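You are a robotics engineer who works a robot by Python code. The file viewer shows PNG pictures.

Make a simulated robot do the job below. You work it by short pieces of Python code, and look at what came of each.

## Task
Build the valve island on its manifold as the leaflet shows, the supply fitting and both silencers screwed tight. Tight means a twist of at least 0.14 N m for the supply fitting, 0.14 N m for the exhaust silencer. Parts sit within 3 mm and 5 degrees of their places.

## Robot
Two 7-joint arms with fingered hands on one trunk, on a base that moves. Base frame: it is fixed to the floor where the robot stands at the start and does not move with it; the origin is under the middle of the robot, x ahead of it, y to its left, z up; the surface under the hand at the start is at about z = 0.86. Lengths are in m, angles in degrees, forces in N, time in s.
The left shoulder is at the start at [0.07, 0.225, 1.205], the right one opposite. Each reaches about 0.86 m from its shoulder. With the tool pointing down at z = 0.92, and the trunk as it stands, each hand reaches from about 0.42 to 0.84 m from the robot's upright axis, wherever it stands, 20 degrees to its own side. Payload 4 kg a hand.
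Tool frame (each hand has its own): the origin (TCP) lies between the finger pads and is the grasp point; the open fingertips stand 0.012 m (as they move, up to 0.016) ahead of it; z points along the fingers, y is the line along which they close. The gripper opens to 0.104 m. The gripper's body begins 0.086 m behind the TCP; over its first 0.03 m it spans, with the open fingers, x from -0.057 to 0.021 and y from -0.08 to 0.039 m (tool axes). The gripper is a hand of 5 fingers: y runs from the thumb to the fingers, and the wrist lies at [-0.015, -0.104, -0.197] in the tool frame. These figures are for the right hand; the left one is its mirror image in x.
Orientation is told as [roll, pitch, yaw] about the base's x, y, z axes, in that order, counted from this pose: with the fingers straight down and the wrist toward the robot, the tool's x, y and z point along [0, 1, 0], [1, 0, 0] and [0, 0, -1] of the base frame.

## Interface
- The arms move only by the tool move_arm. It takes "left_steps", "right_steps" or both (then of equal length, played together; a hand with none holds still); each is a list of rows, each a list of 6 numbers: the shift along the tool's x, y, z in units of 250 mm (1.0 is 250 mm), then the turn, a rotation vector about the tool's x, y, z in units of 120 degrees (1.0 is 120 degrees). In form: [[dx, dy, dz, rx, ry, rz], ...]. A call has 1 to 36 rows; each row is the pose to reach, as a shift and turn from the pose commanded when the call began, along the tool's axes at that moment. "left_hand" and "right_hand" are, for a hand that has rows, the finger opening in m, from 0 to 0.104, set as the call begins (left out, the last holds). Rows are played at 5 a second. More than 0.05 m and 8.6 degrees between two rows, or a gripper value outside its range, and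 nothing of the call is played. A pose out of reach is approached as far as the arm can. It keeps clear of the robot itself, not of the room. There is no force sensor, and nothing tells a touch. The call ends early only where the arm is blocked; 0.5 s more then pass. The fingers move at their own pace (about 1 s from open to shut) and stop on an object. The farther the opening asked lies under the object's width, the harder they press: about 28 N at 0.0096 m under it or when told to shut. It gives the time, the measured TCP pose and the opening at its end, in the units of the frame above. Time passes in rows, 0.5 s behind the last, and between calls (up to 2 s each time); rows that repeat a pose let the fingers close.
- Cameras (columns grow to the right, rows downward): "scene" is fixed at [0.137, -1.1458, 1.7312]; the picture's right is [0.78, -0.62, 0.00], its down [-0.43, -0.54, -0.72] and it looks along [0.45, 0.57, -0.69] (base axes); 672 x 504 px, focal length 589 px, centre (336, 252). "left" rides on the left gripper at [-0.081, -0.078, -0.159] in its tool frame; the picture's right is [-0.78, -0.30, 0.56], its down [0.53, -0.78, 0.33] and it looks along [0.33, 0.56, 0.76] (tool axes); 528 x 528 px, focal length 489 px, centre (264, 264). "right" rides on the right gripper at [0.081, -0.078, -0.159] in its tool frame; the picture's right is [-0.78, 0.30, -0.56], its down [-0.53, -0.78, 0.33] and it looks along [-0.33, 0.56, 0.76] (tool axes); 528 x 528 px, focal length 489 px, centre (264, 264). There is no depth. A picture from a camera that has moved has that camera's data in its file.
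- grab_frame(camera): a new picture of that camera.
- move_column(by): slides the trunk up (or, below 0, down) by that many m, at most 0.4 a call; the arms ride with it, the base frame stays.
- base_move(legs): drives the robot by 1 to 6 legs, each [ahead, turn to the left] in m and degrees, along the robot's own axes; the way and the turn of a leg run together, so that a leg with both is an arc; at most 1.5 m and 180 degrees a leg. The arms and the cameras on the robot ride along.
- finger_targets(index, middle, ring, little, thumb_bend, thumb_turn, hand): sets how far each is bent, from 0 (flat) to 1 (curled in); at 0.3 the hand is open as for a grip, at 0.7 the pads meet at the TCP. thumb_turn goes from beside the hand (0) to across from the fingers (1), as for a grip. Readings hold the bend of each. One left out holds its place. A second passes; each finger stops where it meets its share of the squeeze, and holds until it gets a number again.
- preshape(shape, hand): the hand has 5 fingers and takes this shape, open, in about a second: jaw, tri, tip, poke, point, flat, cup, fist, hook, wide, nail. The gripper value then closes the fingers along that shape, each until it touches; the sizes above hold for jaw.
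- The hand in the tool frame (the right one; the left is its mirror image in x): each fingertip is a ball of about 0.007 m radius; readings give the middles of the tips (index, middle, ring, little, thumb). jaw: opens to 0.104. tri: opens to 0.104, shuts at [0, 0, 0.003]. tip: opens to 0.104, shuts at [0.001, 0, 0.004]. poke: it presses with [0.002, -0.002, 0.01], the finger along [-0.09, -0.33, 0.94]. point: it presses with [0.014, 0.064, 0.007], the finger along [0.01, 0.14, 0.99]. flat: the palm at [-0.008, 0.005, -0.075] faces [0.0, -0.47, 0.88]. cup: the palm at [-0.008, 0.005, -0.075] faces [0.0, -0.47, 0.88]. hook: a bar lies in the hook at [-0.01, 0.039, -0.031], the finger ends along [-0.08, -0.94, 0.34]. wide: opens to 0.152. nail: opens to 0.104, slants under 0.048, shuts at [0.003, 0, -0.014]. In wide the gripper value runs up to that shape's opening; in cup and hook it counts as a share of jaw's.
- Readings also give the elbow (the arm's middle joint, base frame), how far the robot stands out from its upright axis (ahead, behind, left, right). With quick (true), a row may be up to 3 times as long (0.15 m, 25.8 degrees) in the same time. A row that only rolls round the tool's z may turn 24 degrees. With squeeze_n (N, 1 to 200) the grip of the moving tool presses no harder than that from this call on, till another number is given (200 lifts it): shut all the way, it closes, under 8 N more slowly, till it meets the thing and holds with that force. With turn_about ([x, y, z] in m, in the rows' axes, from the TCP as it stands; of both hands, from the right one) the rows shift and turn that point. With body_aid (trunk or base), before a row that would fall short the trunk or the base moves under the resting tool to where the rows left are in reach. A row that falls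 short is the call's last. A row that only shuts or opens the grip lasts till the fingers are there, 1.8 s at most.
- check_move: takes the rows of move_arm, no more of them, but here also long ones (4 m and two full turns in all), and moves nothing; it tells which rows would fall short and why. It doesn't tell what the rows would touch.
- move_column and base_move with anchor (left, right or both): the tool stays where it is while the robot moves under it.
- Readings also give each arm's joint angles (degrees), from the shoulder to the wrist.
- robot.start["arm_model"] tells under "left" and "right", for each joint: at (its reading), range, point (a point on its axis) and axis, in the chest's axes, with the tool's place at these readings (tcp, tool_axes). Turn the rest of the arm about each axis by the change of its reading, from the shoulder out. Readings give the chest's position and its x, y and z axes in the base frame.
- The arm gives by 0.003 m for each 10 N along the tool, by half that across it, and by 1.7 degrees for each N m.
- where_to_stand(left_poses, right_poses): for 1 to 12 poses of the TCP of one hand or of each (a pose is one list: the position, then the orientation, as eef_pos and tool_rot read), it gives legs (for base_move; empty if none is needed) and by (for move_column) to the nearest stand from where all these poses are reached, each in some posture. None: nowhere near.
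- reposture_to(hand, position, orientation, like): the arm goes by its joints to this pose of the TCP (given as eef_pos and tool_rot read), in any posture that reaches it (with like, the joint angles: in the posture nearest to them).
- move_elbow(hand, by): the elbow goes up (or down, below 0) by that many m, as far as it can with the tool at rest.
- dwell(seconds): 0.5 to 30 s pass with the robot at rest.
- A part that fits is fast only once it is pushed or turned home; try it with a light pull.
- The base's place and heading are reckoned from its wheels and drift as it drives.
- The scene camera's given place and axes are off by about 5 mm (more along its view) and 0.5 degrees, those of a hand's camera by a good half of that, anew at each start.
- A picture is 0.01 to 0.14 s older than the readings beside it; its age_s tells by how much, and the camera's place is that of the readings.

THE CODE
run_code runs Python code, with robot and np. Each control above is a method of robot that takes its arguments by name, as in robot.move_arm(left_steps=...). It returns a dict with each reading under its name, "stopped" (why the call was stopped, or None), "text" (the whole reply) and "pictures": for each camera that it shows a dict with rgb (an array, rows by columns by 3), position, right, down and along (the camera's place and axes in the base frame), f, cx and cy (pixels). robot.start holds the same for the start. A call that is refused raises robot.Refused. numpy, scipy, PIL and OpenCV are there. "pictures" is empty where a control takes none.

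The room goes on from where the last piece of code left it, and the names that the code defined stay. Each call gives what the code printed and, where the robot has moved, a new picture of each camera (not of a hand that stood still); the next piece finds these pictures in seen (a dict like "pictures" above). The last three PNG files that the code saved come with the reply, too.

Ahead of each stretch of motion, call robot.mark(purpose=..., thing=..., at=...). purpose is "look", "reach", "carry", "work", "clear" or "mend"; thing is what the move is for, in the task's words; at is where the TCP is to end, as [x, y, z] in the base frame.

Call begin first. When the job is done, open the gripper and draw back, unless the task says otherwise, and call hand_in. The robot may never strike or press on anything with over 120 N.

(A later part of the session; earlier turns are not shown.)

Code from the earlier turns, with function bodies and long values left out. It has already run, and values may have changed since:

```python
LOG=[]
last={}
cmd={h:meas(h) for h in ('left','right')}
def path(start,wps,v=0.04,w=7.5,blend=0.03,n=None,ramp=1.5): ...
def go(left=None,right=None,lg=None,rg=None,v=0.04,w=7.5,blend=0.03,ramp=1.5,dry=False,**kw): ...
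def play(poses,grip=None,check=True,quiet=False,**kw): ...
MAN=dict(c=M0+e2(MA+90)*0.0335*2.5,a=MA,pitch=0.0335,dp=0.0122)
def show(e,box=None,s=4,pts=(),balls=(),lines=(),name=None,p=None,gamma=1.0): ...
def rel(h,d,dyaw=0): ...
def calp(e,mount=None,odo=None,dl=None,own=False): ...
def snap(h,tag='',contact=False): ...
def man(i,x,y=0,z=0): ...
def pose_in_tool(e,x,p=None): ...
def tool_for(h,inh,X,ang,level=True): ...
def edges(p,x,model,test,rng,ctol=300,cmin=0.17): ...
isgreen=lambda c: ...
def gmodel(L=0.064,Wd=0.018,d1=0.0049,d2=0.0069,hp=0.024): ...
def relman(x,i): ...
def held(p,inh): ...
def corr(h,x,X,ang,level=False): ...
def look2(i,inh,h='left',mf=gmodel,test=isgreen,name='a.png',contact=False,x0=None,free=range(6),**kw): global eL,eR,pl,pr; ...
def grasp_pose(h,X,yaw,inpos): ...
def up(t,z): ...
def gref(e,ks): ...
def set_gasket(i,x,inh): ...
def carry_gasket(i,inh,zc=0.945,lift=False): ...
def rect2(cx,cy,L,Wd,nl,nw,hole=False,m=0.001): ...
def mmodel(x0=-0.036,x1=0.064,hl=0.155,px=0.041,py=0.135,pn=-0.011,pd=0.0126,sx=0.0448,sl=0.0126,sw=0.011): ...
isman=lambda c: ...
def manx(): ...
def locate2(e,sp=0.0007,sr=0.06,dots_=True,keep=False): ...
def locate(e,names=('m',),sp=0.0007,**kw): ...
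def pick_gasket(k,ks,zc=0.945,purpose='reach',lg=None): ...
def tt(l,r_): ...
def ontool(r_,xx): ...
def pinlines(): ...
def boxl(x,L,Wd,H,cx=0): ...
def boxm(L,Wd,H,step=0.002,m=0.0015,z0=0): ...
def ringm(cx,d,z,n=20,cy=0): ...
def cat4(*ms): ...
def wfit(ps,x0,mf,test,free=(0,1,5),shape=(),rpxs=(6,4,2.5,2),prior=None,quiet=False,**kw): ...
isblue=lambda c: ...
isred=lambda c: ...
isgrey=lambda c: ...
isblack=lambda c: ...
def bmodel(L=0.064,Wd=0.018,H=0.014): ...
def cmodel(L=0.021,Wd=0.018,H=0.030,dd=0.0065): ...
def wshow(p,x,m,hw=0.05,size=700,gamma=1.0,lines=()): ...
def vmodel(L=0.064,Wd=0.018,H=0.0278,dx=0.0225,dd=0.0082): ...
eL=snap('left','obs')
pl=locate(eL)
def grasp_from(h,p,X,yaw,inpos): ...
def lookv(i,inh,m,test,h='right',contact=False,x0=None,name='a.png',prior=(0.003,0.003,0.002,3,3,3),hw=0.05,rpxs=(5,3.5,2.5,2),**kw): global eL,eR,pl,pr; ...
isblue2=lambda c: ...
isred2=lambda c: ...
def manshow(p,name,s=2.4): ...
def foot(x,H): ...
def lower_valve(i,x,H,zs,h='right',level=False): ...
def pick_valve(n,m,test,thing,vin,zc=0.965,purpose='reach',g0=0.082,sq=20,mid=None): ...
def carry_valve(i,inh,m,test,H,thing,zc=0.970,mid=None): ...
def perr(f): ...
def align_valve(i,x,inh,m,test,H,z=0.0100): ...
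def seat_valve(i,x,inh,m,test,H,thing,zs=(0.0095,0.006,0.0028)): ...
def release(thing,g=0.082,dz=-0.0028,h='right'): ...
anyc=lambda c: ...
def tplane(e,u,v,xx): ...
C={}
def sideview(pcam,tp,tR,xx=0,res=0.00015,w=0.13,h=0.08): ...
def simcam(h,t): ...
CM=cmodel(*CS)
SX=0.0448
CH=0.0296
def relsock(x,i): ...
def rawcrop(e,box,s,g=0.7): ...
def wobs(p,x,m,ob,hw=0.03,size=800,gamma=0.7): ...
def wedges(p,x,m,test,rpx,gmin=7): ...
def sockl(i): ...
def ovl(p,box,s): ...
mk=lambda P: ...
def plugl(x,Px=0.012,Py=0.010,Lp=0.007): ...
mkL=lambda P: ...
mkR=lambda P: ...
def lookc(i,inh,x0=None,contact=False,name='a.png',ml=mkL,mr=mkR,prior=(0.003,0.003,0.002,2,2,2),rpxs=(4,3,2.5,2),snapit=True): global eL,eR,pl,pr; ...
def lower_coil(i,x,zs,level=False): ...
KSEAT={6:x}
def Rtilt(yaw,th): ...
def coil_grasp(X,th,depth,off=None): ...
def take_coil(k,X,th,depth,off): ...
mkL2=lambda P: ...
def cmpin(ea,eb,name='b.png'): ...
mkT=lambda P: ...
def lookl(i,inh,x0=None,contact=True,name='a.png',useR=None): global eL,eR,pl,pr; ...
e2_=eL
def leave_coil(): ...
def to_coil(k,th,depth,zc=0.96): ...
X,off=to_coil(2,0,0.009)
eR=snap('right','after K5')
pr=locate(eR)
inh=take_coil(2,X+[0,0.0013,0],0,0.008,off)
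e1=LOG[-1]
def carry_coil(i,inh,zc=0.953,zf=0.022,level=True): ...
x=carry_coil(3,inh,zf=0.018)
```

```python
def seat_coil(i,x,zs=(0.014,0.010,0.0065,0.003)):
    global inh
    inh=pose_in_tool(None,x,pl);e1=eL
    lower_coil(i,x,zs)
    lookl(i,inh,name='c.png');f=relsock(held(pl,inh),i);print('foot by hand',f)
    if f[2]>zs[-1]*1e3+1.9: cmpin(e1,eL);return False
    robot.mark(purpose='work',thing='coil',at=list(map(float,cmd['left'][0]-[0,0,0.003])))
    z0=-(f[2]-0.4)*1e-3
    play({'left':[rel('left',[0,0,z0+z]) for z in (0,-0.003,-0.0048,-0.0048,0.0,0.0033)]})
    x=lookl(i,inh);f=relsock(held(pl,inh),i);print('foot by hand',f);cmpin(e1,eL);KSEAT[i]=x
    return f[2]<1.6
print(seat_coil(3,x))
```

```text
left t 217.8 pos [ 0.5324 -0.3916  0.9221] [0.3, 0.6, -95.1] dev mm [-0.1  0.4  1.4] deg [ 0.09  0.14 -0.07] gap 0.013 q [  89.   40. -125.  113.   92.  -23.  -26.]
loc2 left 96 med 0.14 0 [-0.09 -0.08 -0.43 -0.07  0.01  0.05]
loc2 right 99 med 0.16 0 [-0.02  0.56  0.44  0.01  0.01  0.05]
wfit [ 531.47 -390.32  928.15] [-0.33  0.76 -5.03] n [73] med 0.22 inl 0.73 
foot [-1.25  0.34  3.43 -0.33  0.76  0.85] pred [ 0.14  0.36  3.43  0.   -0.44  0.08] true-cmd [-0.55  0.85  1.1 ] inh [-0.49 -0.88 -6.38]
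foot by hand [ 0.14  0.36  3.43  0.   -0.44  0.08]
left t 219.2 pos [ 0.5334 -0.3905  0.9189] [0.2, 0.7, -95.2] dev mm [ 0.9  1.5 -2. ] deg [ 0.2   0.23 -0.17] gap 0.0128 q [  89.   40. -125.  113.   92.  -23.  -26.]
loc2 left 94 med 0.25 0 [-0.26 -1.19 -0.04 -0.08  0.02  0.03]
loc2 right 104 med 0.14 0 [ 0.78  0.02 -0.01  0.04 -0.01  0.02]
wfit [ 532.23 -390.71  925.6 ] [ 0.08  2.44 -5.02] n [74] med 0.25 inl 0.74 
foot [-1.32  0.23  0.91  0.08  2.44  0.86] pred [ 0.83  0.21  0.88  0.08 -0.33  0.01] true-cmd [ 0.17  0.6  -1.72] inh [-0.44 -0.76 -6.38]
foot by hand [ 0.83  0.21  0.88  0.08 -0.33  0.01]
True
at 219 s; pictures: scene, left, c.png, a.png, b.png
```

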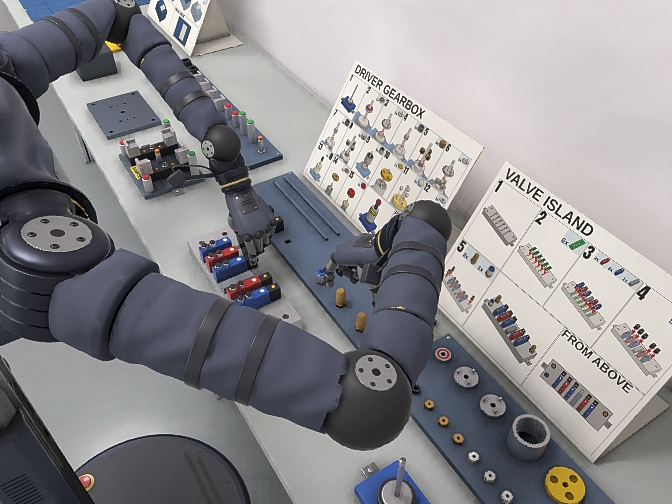

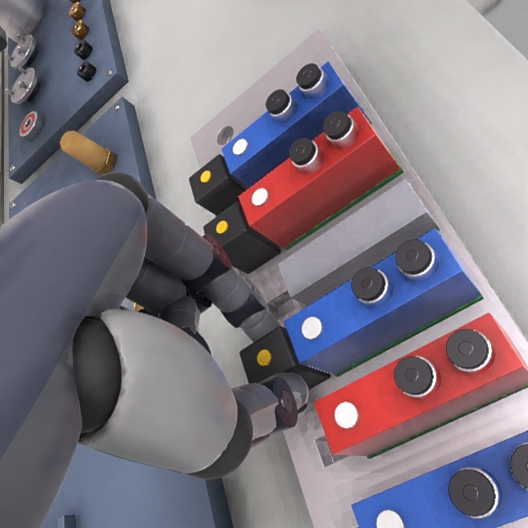

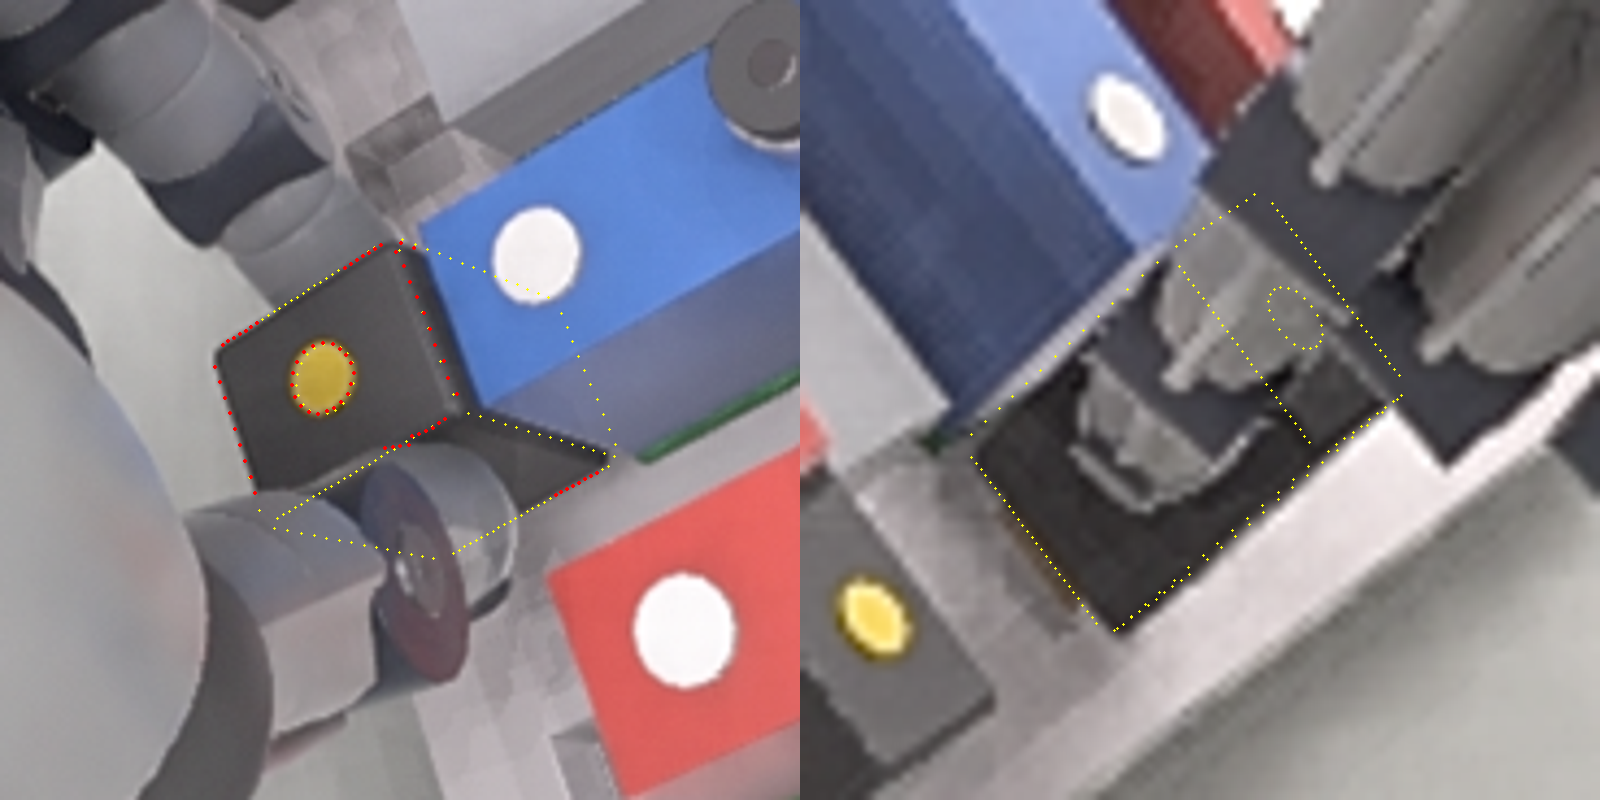

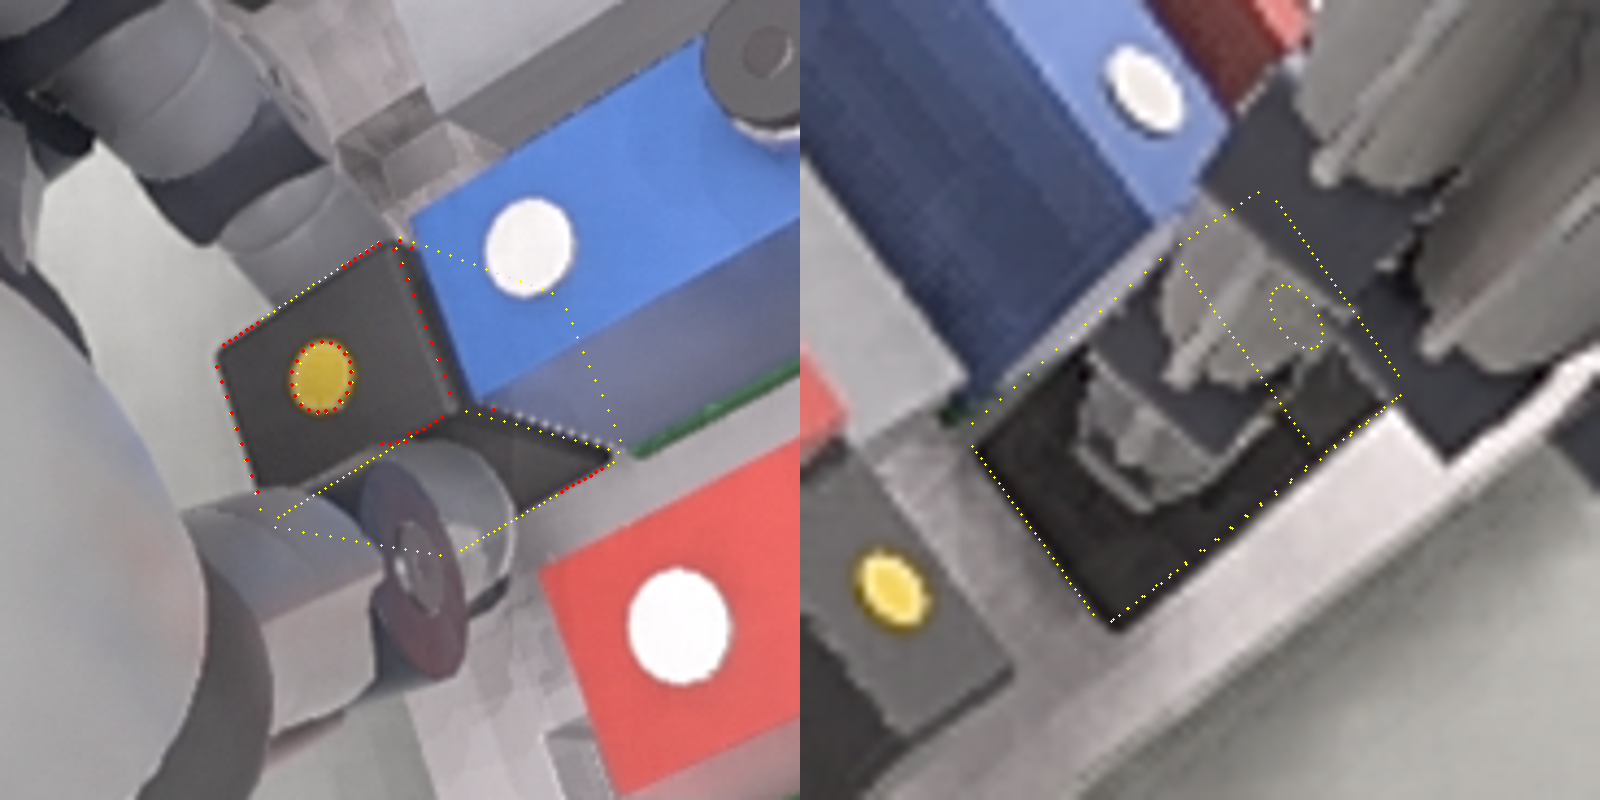

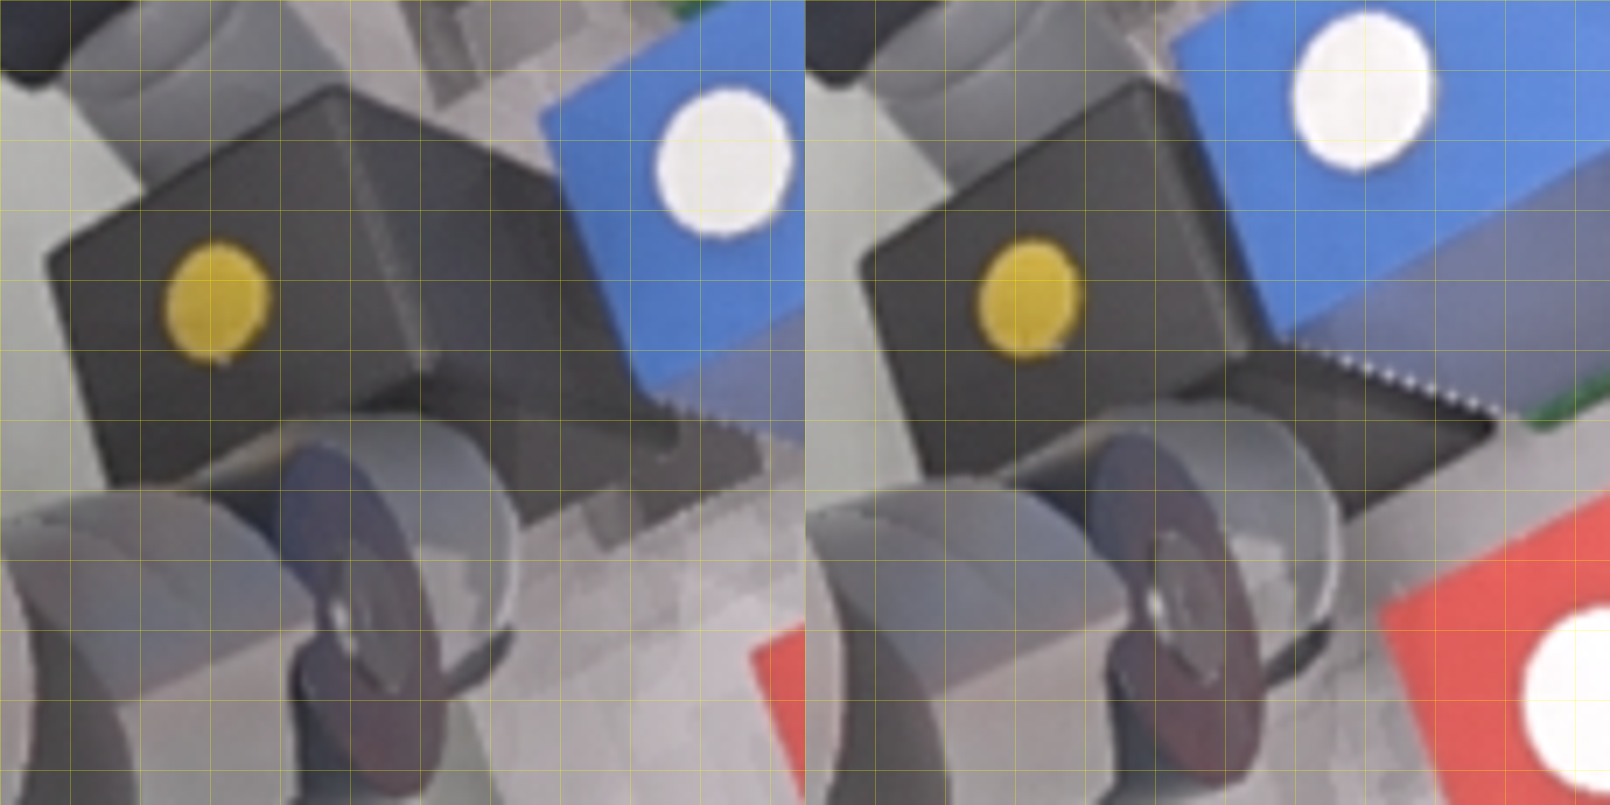

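```python
release('coil',g=0.027,dz=-0.0025,h='left')
X,off=to_coil(3,10,0.0074)
inh=take_coil(3,X,10,0.0074,off)
e1=LOG[-1]
assert 0.011<last['left_finger_gap']<0.017
robot.mark(purpose='carry',thing='coil',at=list(map(float,man(2,SX,0,0.025))))
x=carry_coil(2,inh,zf=0.026,zc=0.955);cmpin(e1,eL)
```

```text
left t 220.1 pos [ 0.5329 -0.3916  0.9208] [0.3, 0.6, -95.1] dev mm [0.4 0.4 2.4] deg [ 0.09  0.14 -0.07] gap 0.0228 q [  89.   40. -124.  113.   92.  -23.  -26.]
left t 222.1 pos [ 0.6539 -0.2693  0.9277] [0.1, -10.1, -95.8] dev mm [ 0.   0.6 -0.3] deg [-0.11 -0.09 -0.08] gap 0.0279 q [  73.   53. -100.   84.  136.  -50.  -88.]
wfit [ 653.06 -267.83  906.53] [ 0.    0.   -5.09] n [122] med 0.16 inl 0.77 
d [0.1159 0.7816 0.    ] tp-cp [-0.289   1.1196  0.9456] [0.001, 0.0214, 0.0042] [0.0004, -0.023, 0.0027]
left t 223.1 pos [ 0.6536 -0.2676  0.9033] [0.1, -10.0, -95.8] dev mm [0.2 1.  1.5] deg [-0.01 -0.1  -0.08] gap 0.0279 q [  69.   52. -100.   80.  136.  -49.  -92.]
left t 224.8 pos [ 0.6536 -0.2679  0.9031] [0.1, -10.0, -95.7] dev mm [0.2 0.7 1.3] deg [-0.01 -0.1   0.02] gap 0.0106 q [  69.   52. -100.   80.  136.  -49.  -92.]
wfit [ 653.44 -266.18  906.53] [-4.28 -0.84 -8.73] n [124] med 0.18 inl 0.71 
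inh [-0.8924 -1.4775 -5.6448] [-0.0021, 0.0115, 0.0041] [0.0001, -0.0151, 0.0028]
Traceback (most recent call last):
  File "code115", line 5, in <module>
    assert 0.011<last['left_finger_gap']<0.017
           ^^^^^^^^^^^^^^^^^^^^^^^^^^^^^^^^^^^
AssertionError
at 225 s; pictures: scene, left, a.png
```

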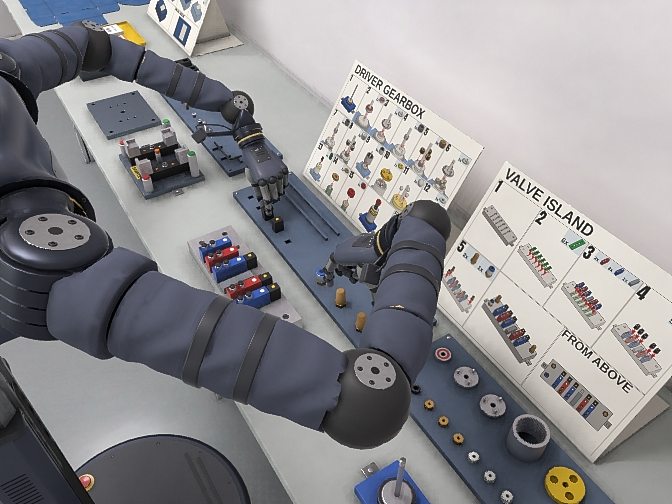

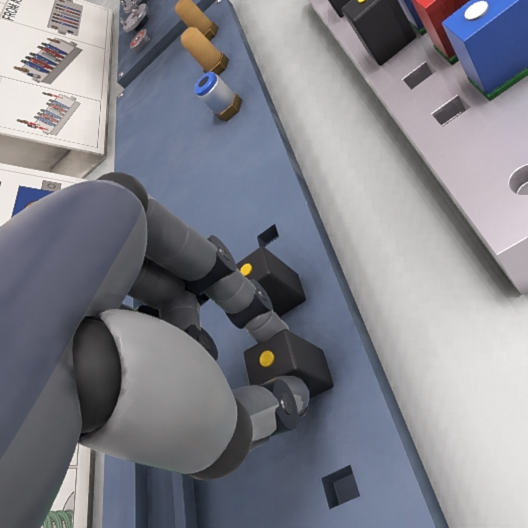

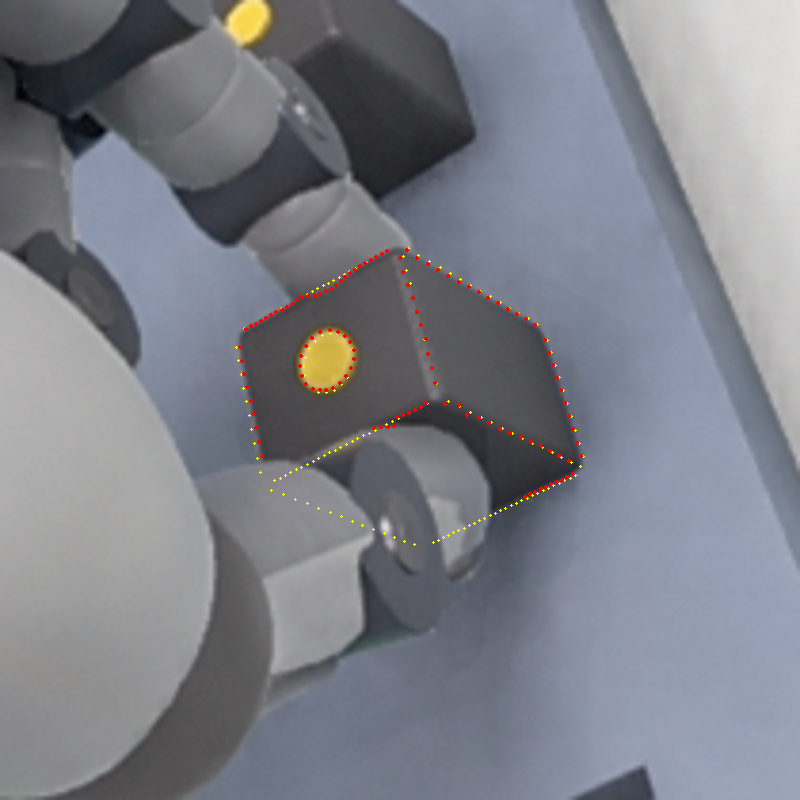

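```python
robot.mark(purpose='carry',thing='coil',at=list(map(float,man(2,SX,0,0.025))))
x=carry_coil(2,inh,zf=0.026,zc=0.955);cmpin(e1,eL)
```

```text
left t 227.1 pos [ 0.5373 -0.3615  0.945 ] [-0.4, -5.7, -93.0] dev mm [-1.  -0.   0.8] deg [-0.01 -0.08 -0.24] gap 0.0109 q [  86.   51. -119.  114.  107.  -25.  -45.]
loc2 left 106 med 0.24 0 [-1.07 -0.77  0.98  0.03 -0.03  0.07]
loc2 right 102 med 0.13 0 [ 0.33  0.8   0.01  0.    0.01 -0.03]
wfit [ 536.02 -359.56  950.8 ] [-0.59  1.42 -5.2 ] n [81, 42] med 0.24 inl 0.75 
foot [-0.21 -1.79 26.1  -0.59  1.42  0.68] pred [ 0.36 -1.01 26.9 ] true-cmd [-1.71  0.37  1.95] inh [-0.72 -1.05 -4.79]
at 227 s; pictures: scene, left, a.png, b.png
```

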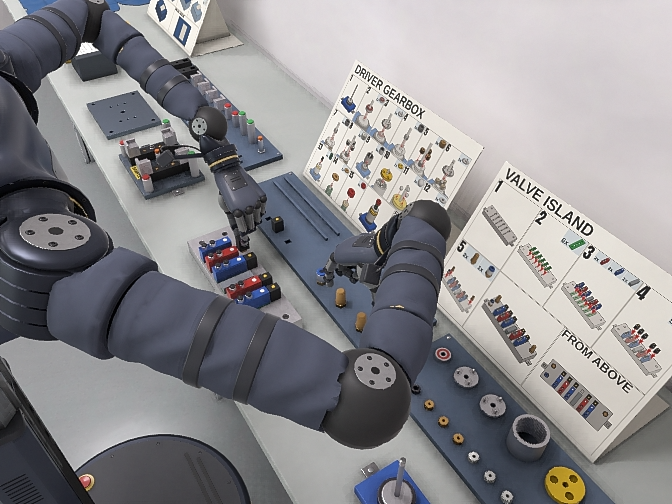

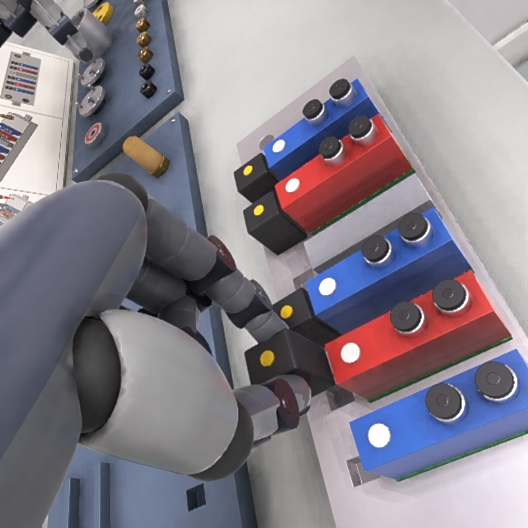

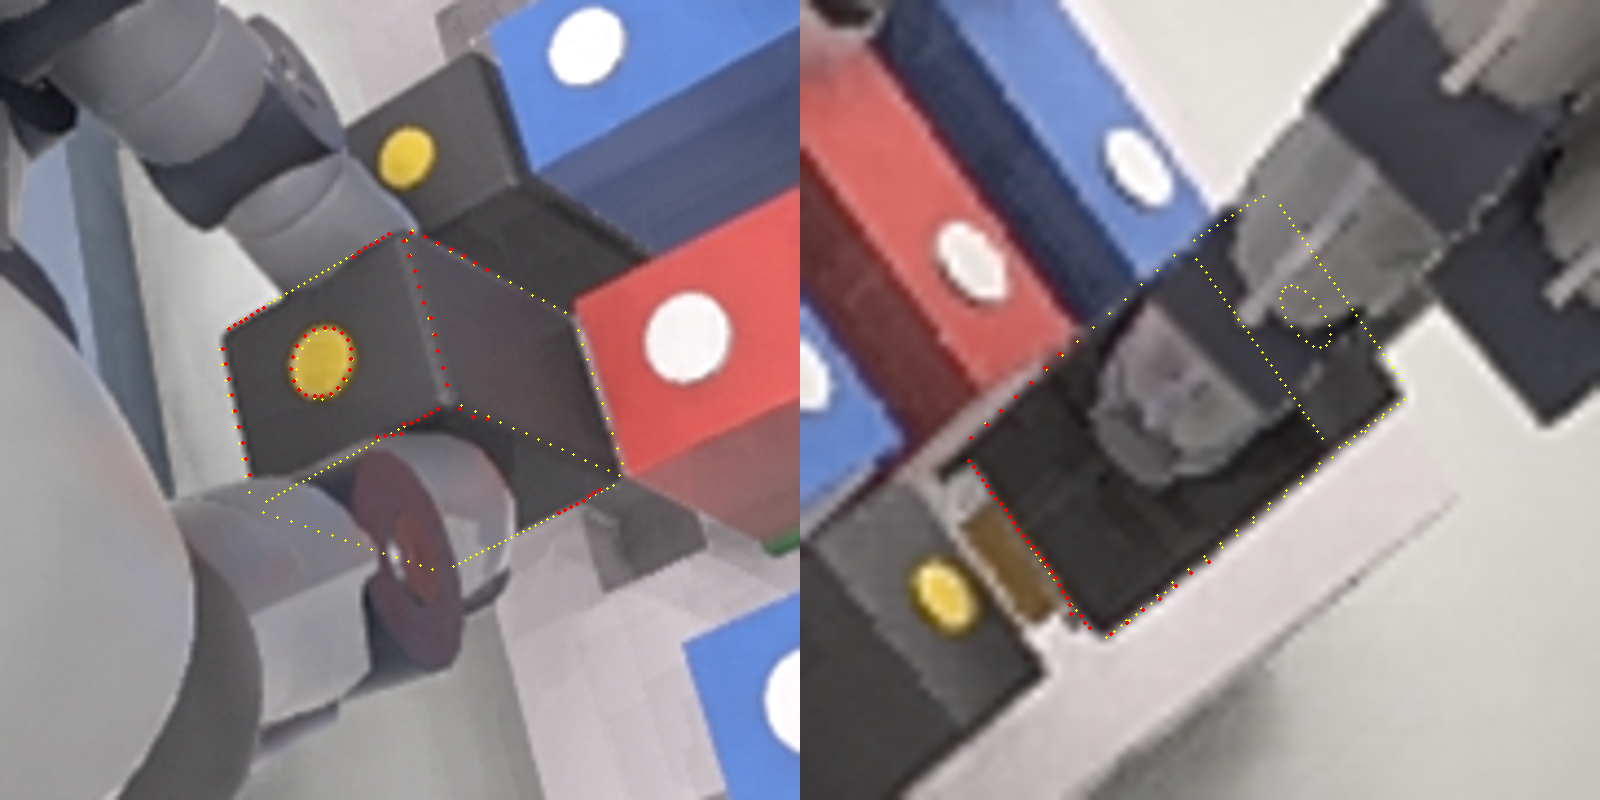

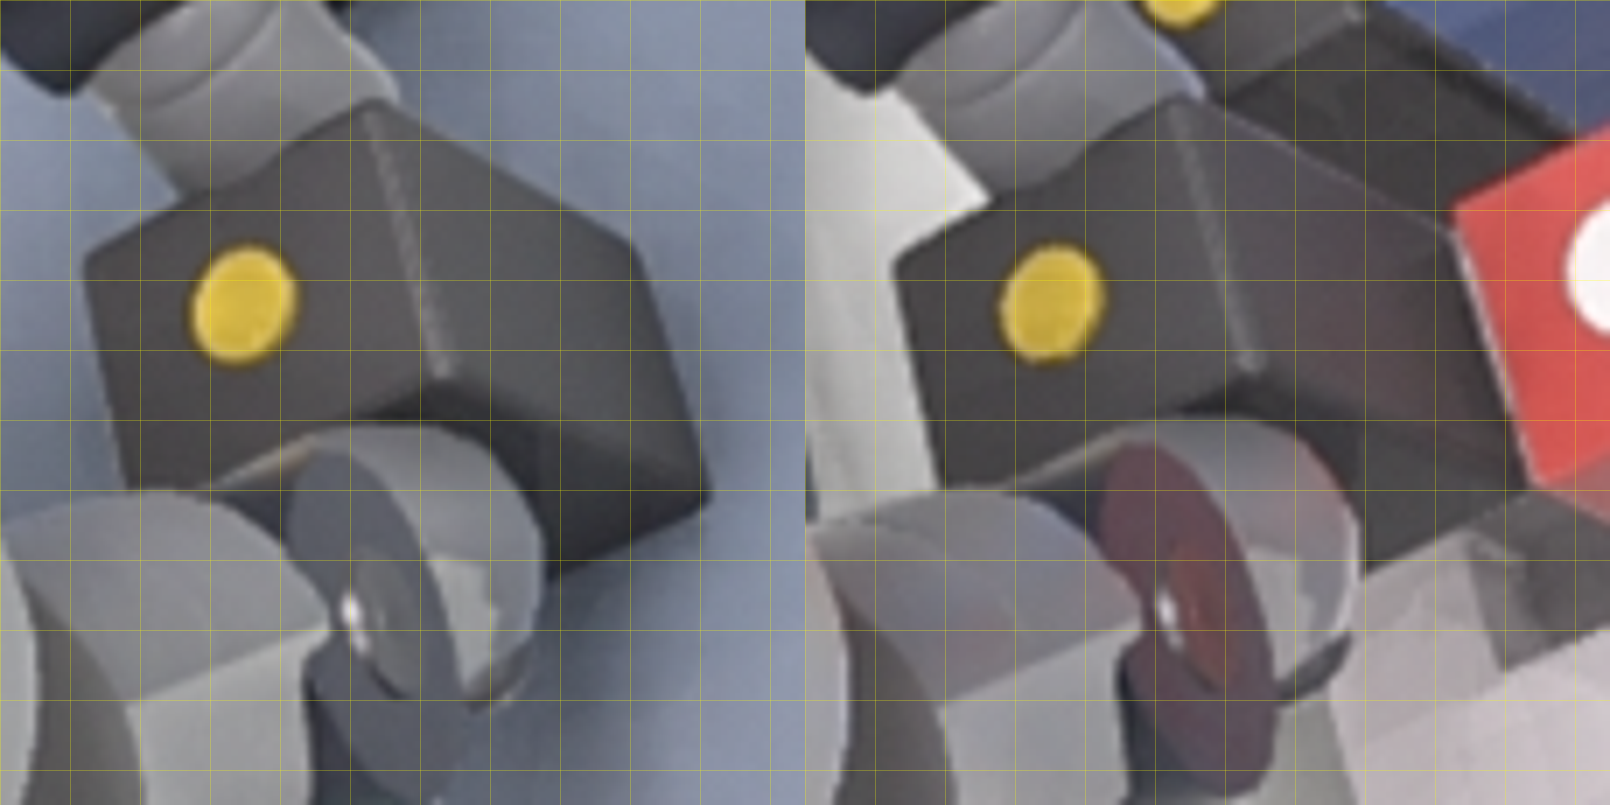

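```python
print(seat_coil(2,x,zs=(0.021,0.015,0.010,0.0065,0.003)))
```

```text
left t 228.5 pos [ 0.5383 -0.3575  0.9243] [-0.5, -5.8, -93.5] dev mm [-0.4  2.3  3.2] deg [-0.11  0.02 -0.06] gap 0.011 q [  82.   51. -118.  111.  108.  -24.  -50.]
loc2 left 82 med 0.21 0 [-0.49 -1.45 -0.    0.05 -0.02  0.05]
loc2 right 96 med 0.12 0 [ 0.2   0.86 -0.04  0.01  0.    0.03]
wfit [ 536.59 -357.33  927.74] [-1.27  3.21 -3.45] n [75] med 0.18 inl 0.73 
foot [-0.78  0.08  3.07 -1.27  3.21  2.44] pred [ 0.96  0.37  3.03 -0.67  1.49  0.16] true-cmd [-0.69  0.69  1.98] inh [-1.58 -1.17 -4.79]
foot by hand [ 0.96  0.37  3.03 -0.67  1.49  0.16]
left t 229.8 pos [ 0.5378 -0.3582  0.9208] [-0.7, -5.7, -93.5] dev mm [-0.9  1.6 -1. ] deg [ 0.    0.21 -0.08] gap 0.011 q [  82.   51. -118.  111.  107.  -24.  -49.]
loc2 left 81 med 0.35 0 [-0.55 -0.85  0.23  0.07 -0.04 -0.01]
loc2 right 101 med 0.14 0 [ 0.13  0.51 -0.39  0.04 -0.    0.1 ]
wfit [ 535.5  -357.94  925.59] [ 0.02  2.36 -3.82] n [73] med 0.24 inl 0.75 
foot [-1.4   0.05  0.9   0.02  2.36  2.07] pred [ 0.13  0.16  0.89 -0.48  1.67  0.08] true-cmd [-1.47  0.48 -0.84] inh [-1.9  -0.78 -4.75]
foot by hand [ 0.13  0.16  0.89 -0.48  1.67  0.08]
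True
at 230 s; pictures: scene, left, c.png, a.png, b.png
```

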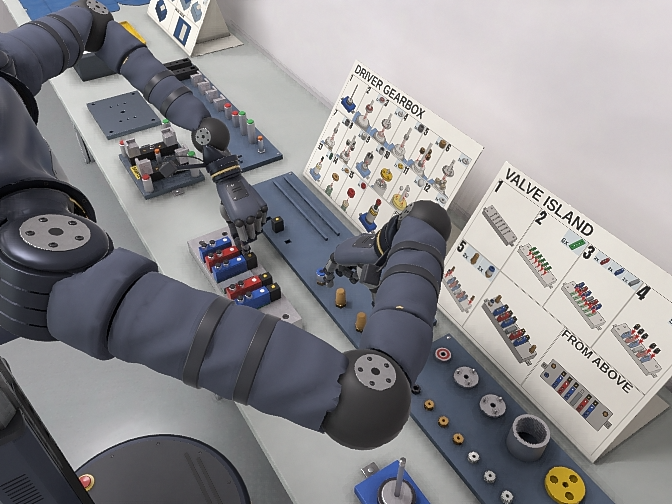

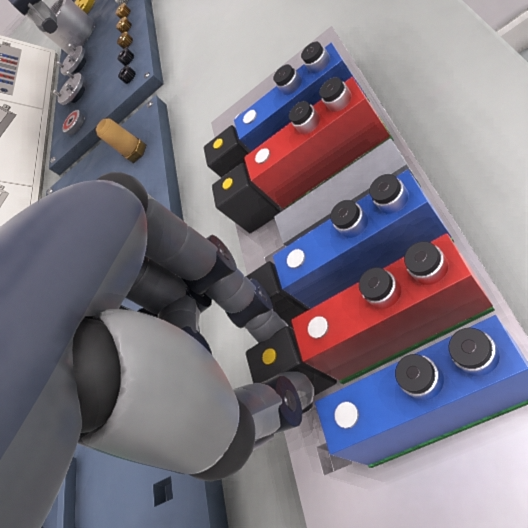

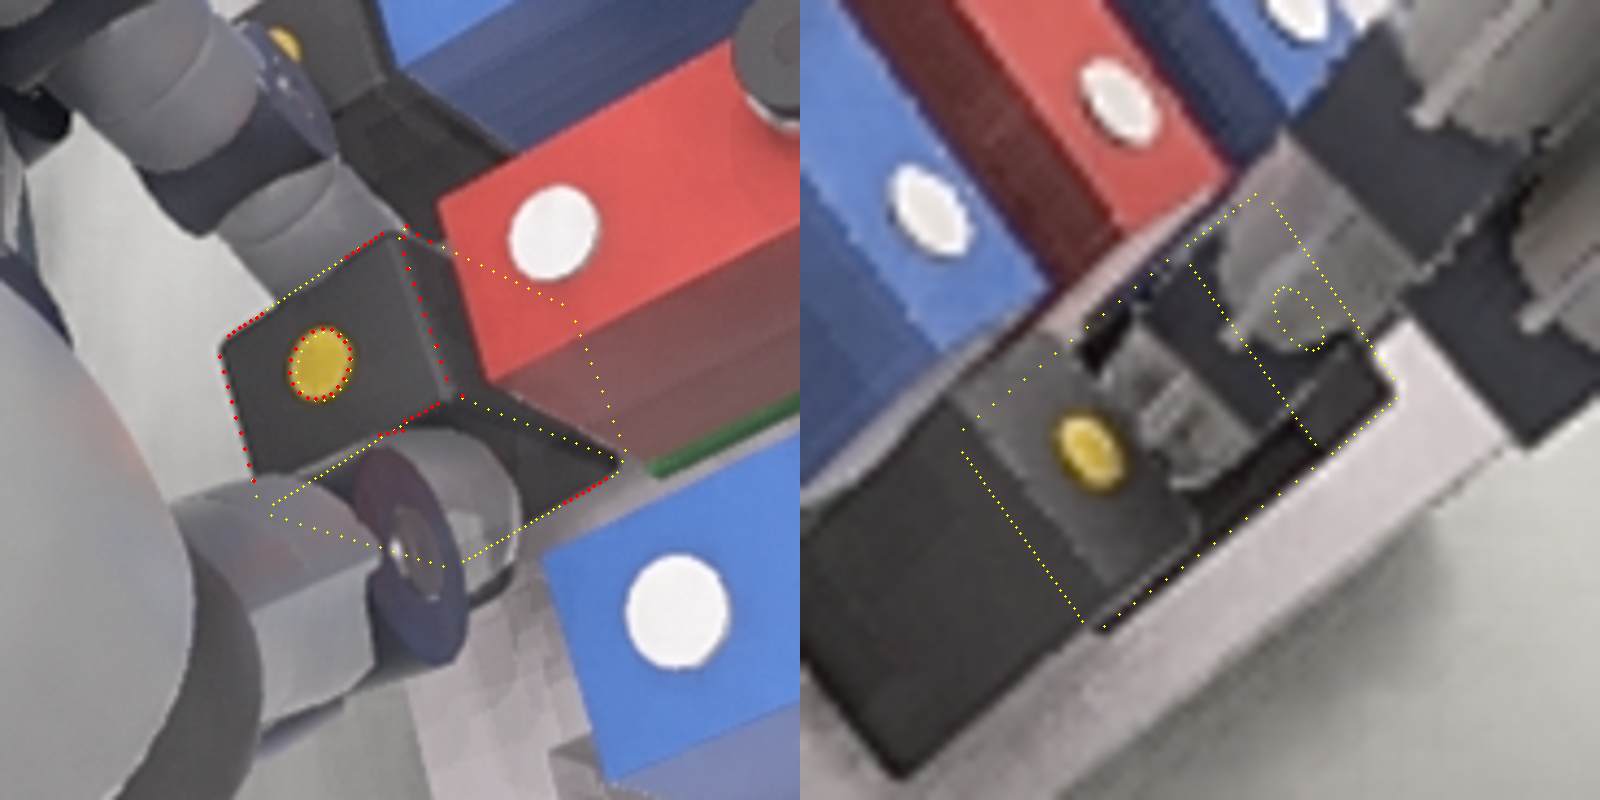

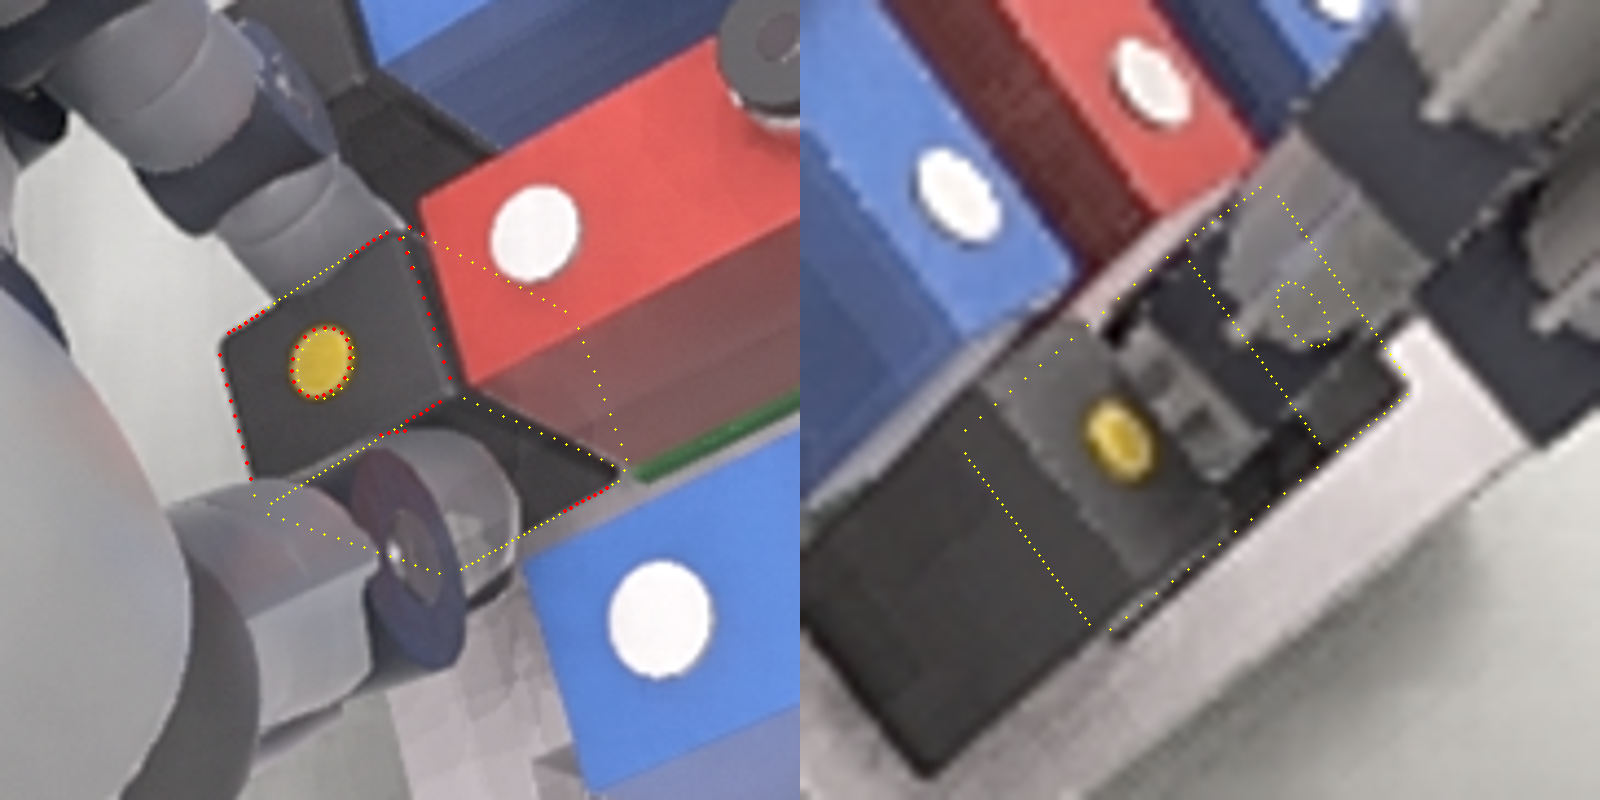

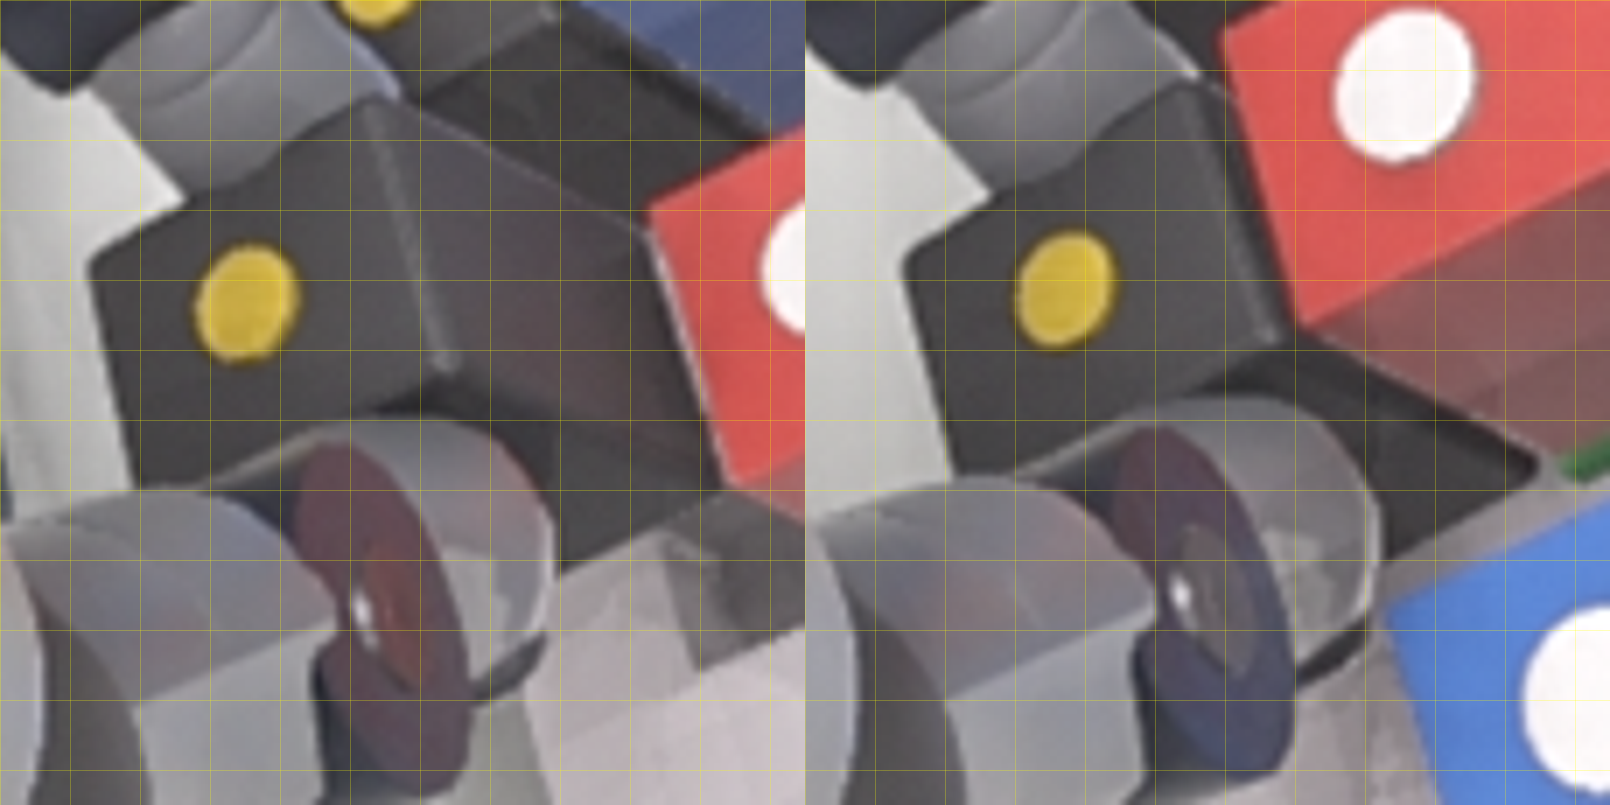

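```python
leave_coil()
X,off=to_coil(4,10,0.0074)
inh=take_coil(4,X,10,0.0074,off)
e1=LOG[-1]
assert 0.009<last['left_finger_gap']<0.017 and abs(inh[0][0])<0.003 and abs(inh[0][1])<0.004
robot.mark(purpose='carry',thing='coil',at=list(map(float,man(1,SX,0,0.025))))
x=carry_coil(1,inh,zf=0.027,zc=0.955);cmpin(e1,eL)
```

```text
left t 231.7 pos [ 0.5392 -0.3577  0.9437] [-0.4, -5.8, -93.5] dev mm [ 0.5  1.1 -0.1] deg [-0.11 -0.08 -0.05] gap 0.0198 q [  86.   52. -119.  114.  108.  -26.  -48.]
left t 233.4 pos [ 0.65   -0.3137  0.9291] [-0.3, -9.9, -95.7] dev mm [0.8 1.1 1.1] deg [ 0.13  0.28 -0.05] gap 0.0251 q [  74.   49. -102.   86.  134.  -45.  -82.]
wfit [ 648.87 -313.54  906.53] [ 0.    0.   -5.22] n [121] med 0.16 inl 0.78 
d [0.5794 0.0044 0.    ] tp-cp [-0.2544  1.2457  1.0861] [0.0, 0.0208, 0.004] [-0.0006, -0.021, 0.0034]
left t 234.5 pos [ 0.6489 -0.3139  0.9021] [-0.4, -10.0, -95.6] dev mm [-0.3  0.6  0.4] deg [0.04 0.39 0.03] gap 0.0251 q [  71.   48. -101.   82.  134.  -45.  -85.]
left t 236.3 pos [ 0.6491 -0.3124  0.9024] [-0.4, -9.9, -95.6] dev mm [-0.1  2.1  0.7] deg [0.14 0.38 0.03] gap 0.0121 q [  71.   48. -101.   83.  134.  -45.  -85.]
wfit [ 648.32 -313.09  906.53] [-1.32 -0.13 -7.55] n [119] med 0.16 inl 0.70 
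inh [-1.4185  0.1878 -5.4251] [-0.0008, 0.0143, 0.0048] [0.0001, -0.0126, 0.0025]
left t 238.2 pos [ 0.5414 -0.326   0.9459] [-0.5, -9.0, -93.9] dev mm [-0.9  1.3  0.6] deg [-0.38  0.07  0.01] gap 0.0119 q [  81.   59. -113.  113.  118.  -30.  -63.]
loc2 left 109 med 0.27 0 [-0.54 -0.94  0.21  0.    0.   -0.04]
loc2 right 101 med 0.16 0 [ 0.18  1.24 -0.1  -0.   -0.    0.07]
wfit [ 540.37 -326.98  950.44] [-1.03  1.5  -5.4 ] n [80, 42] med 0.16 inl 0.79 
foot [ 0.72 -2.22 25.73 -1.03  1.5   0.48] pred [ 0.89 -1.11 27.04] true-cmd [-1.1   0.33  1.09] inh [-0.87  0.74 -4.  ]
at 238 s; pictures: scene, left, a.png, b.png
```

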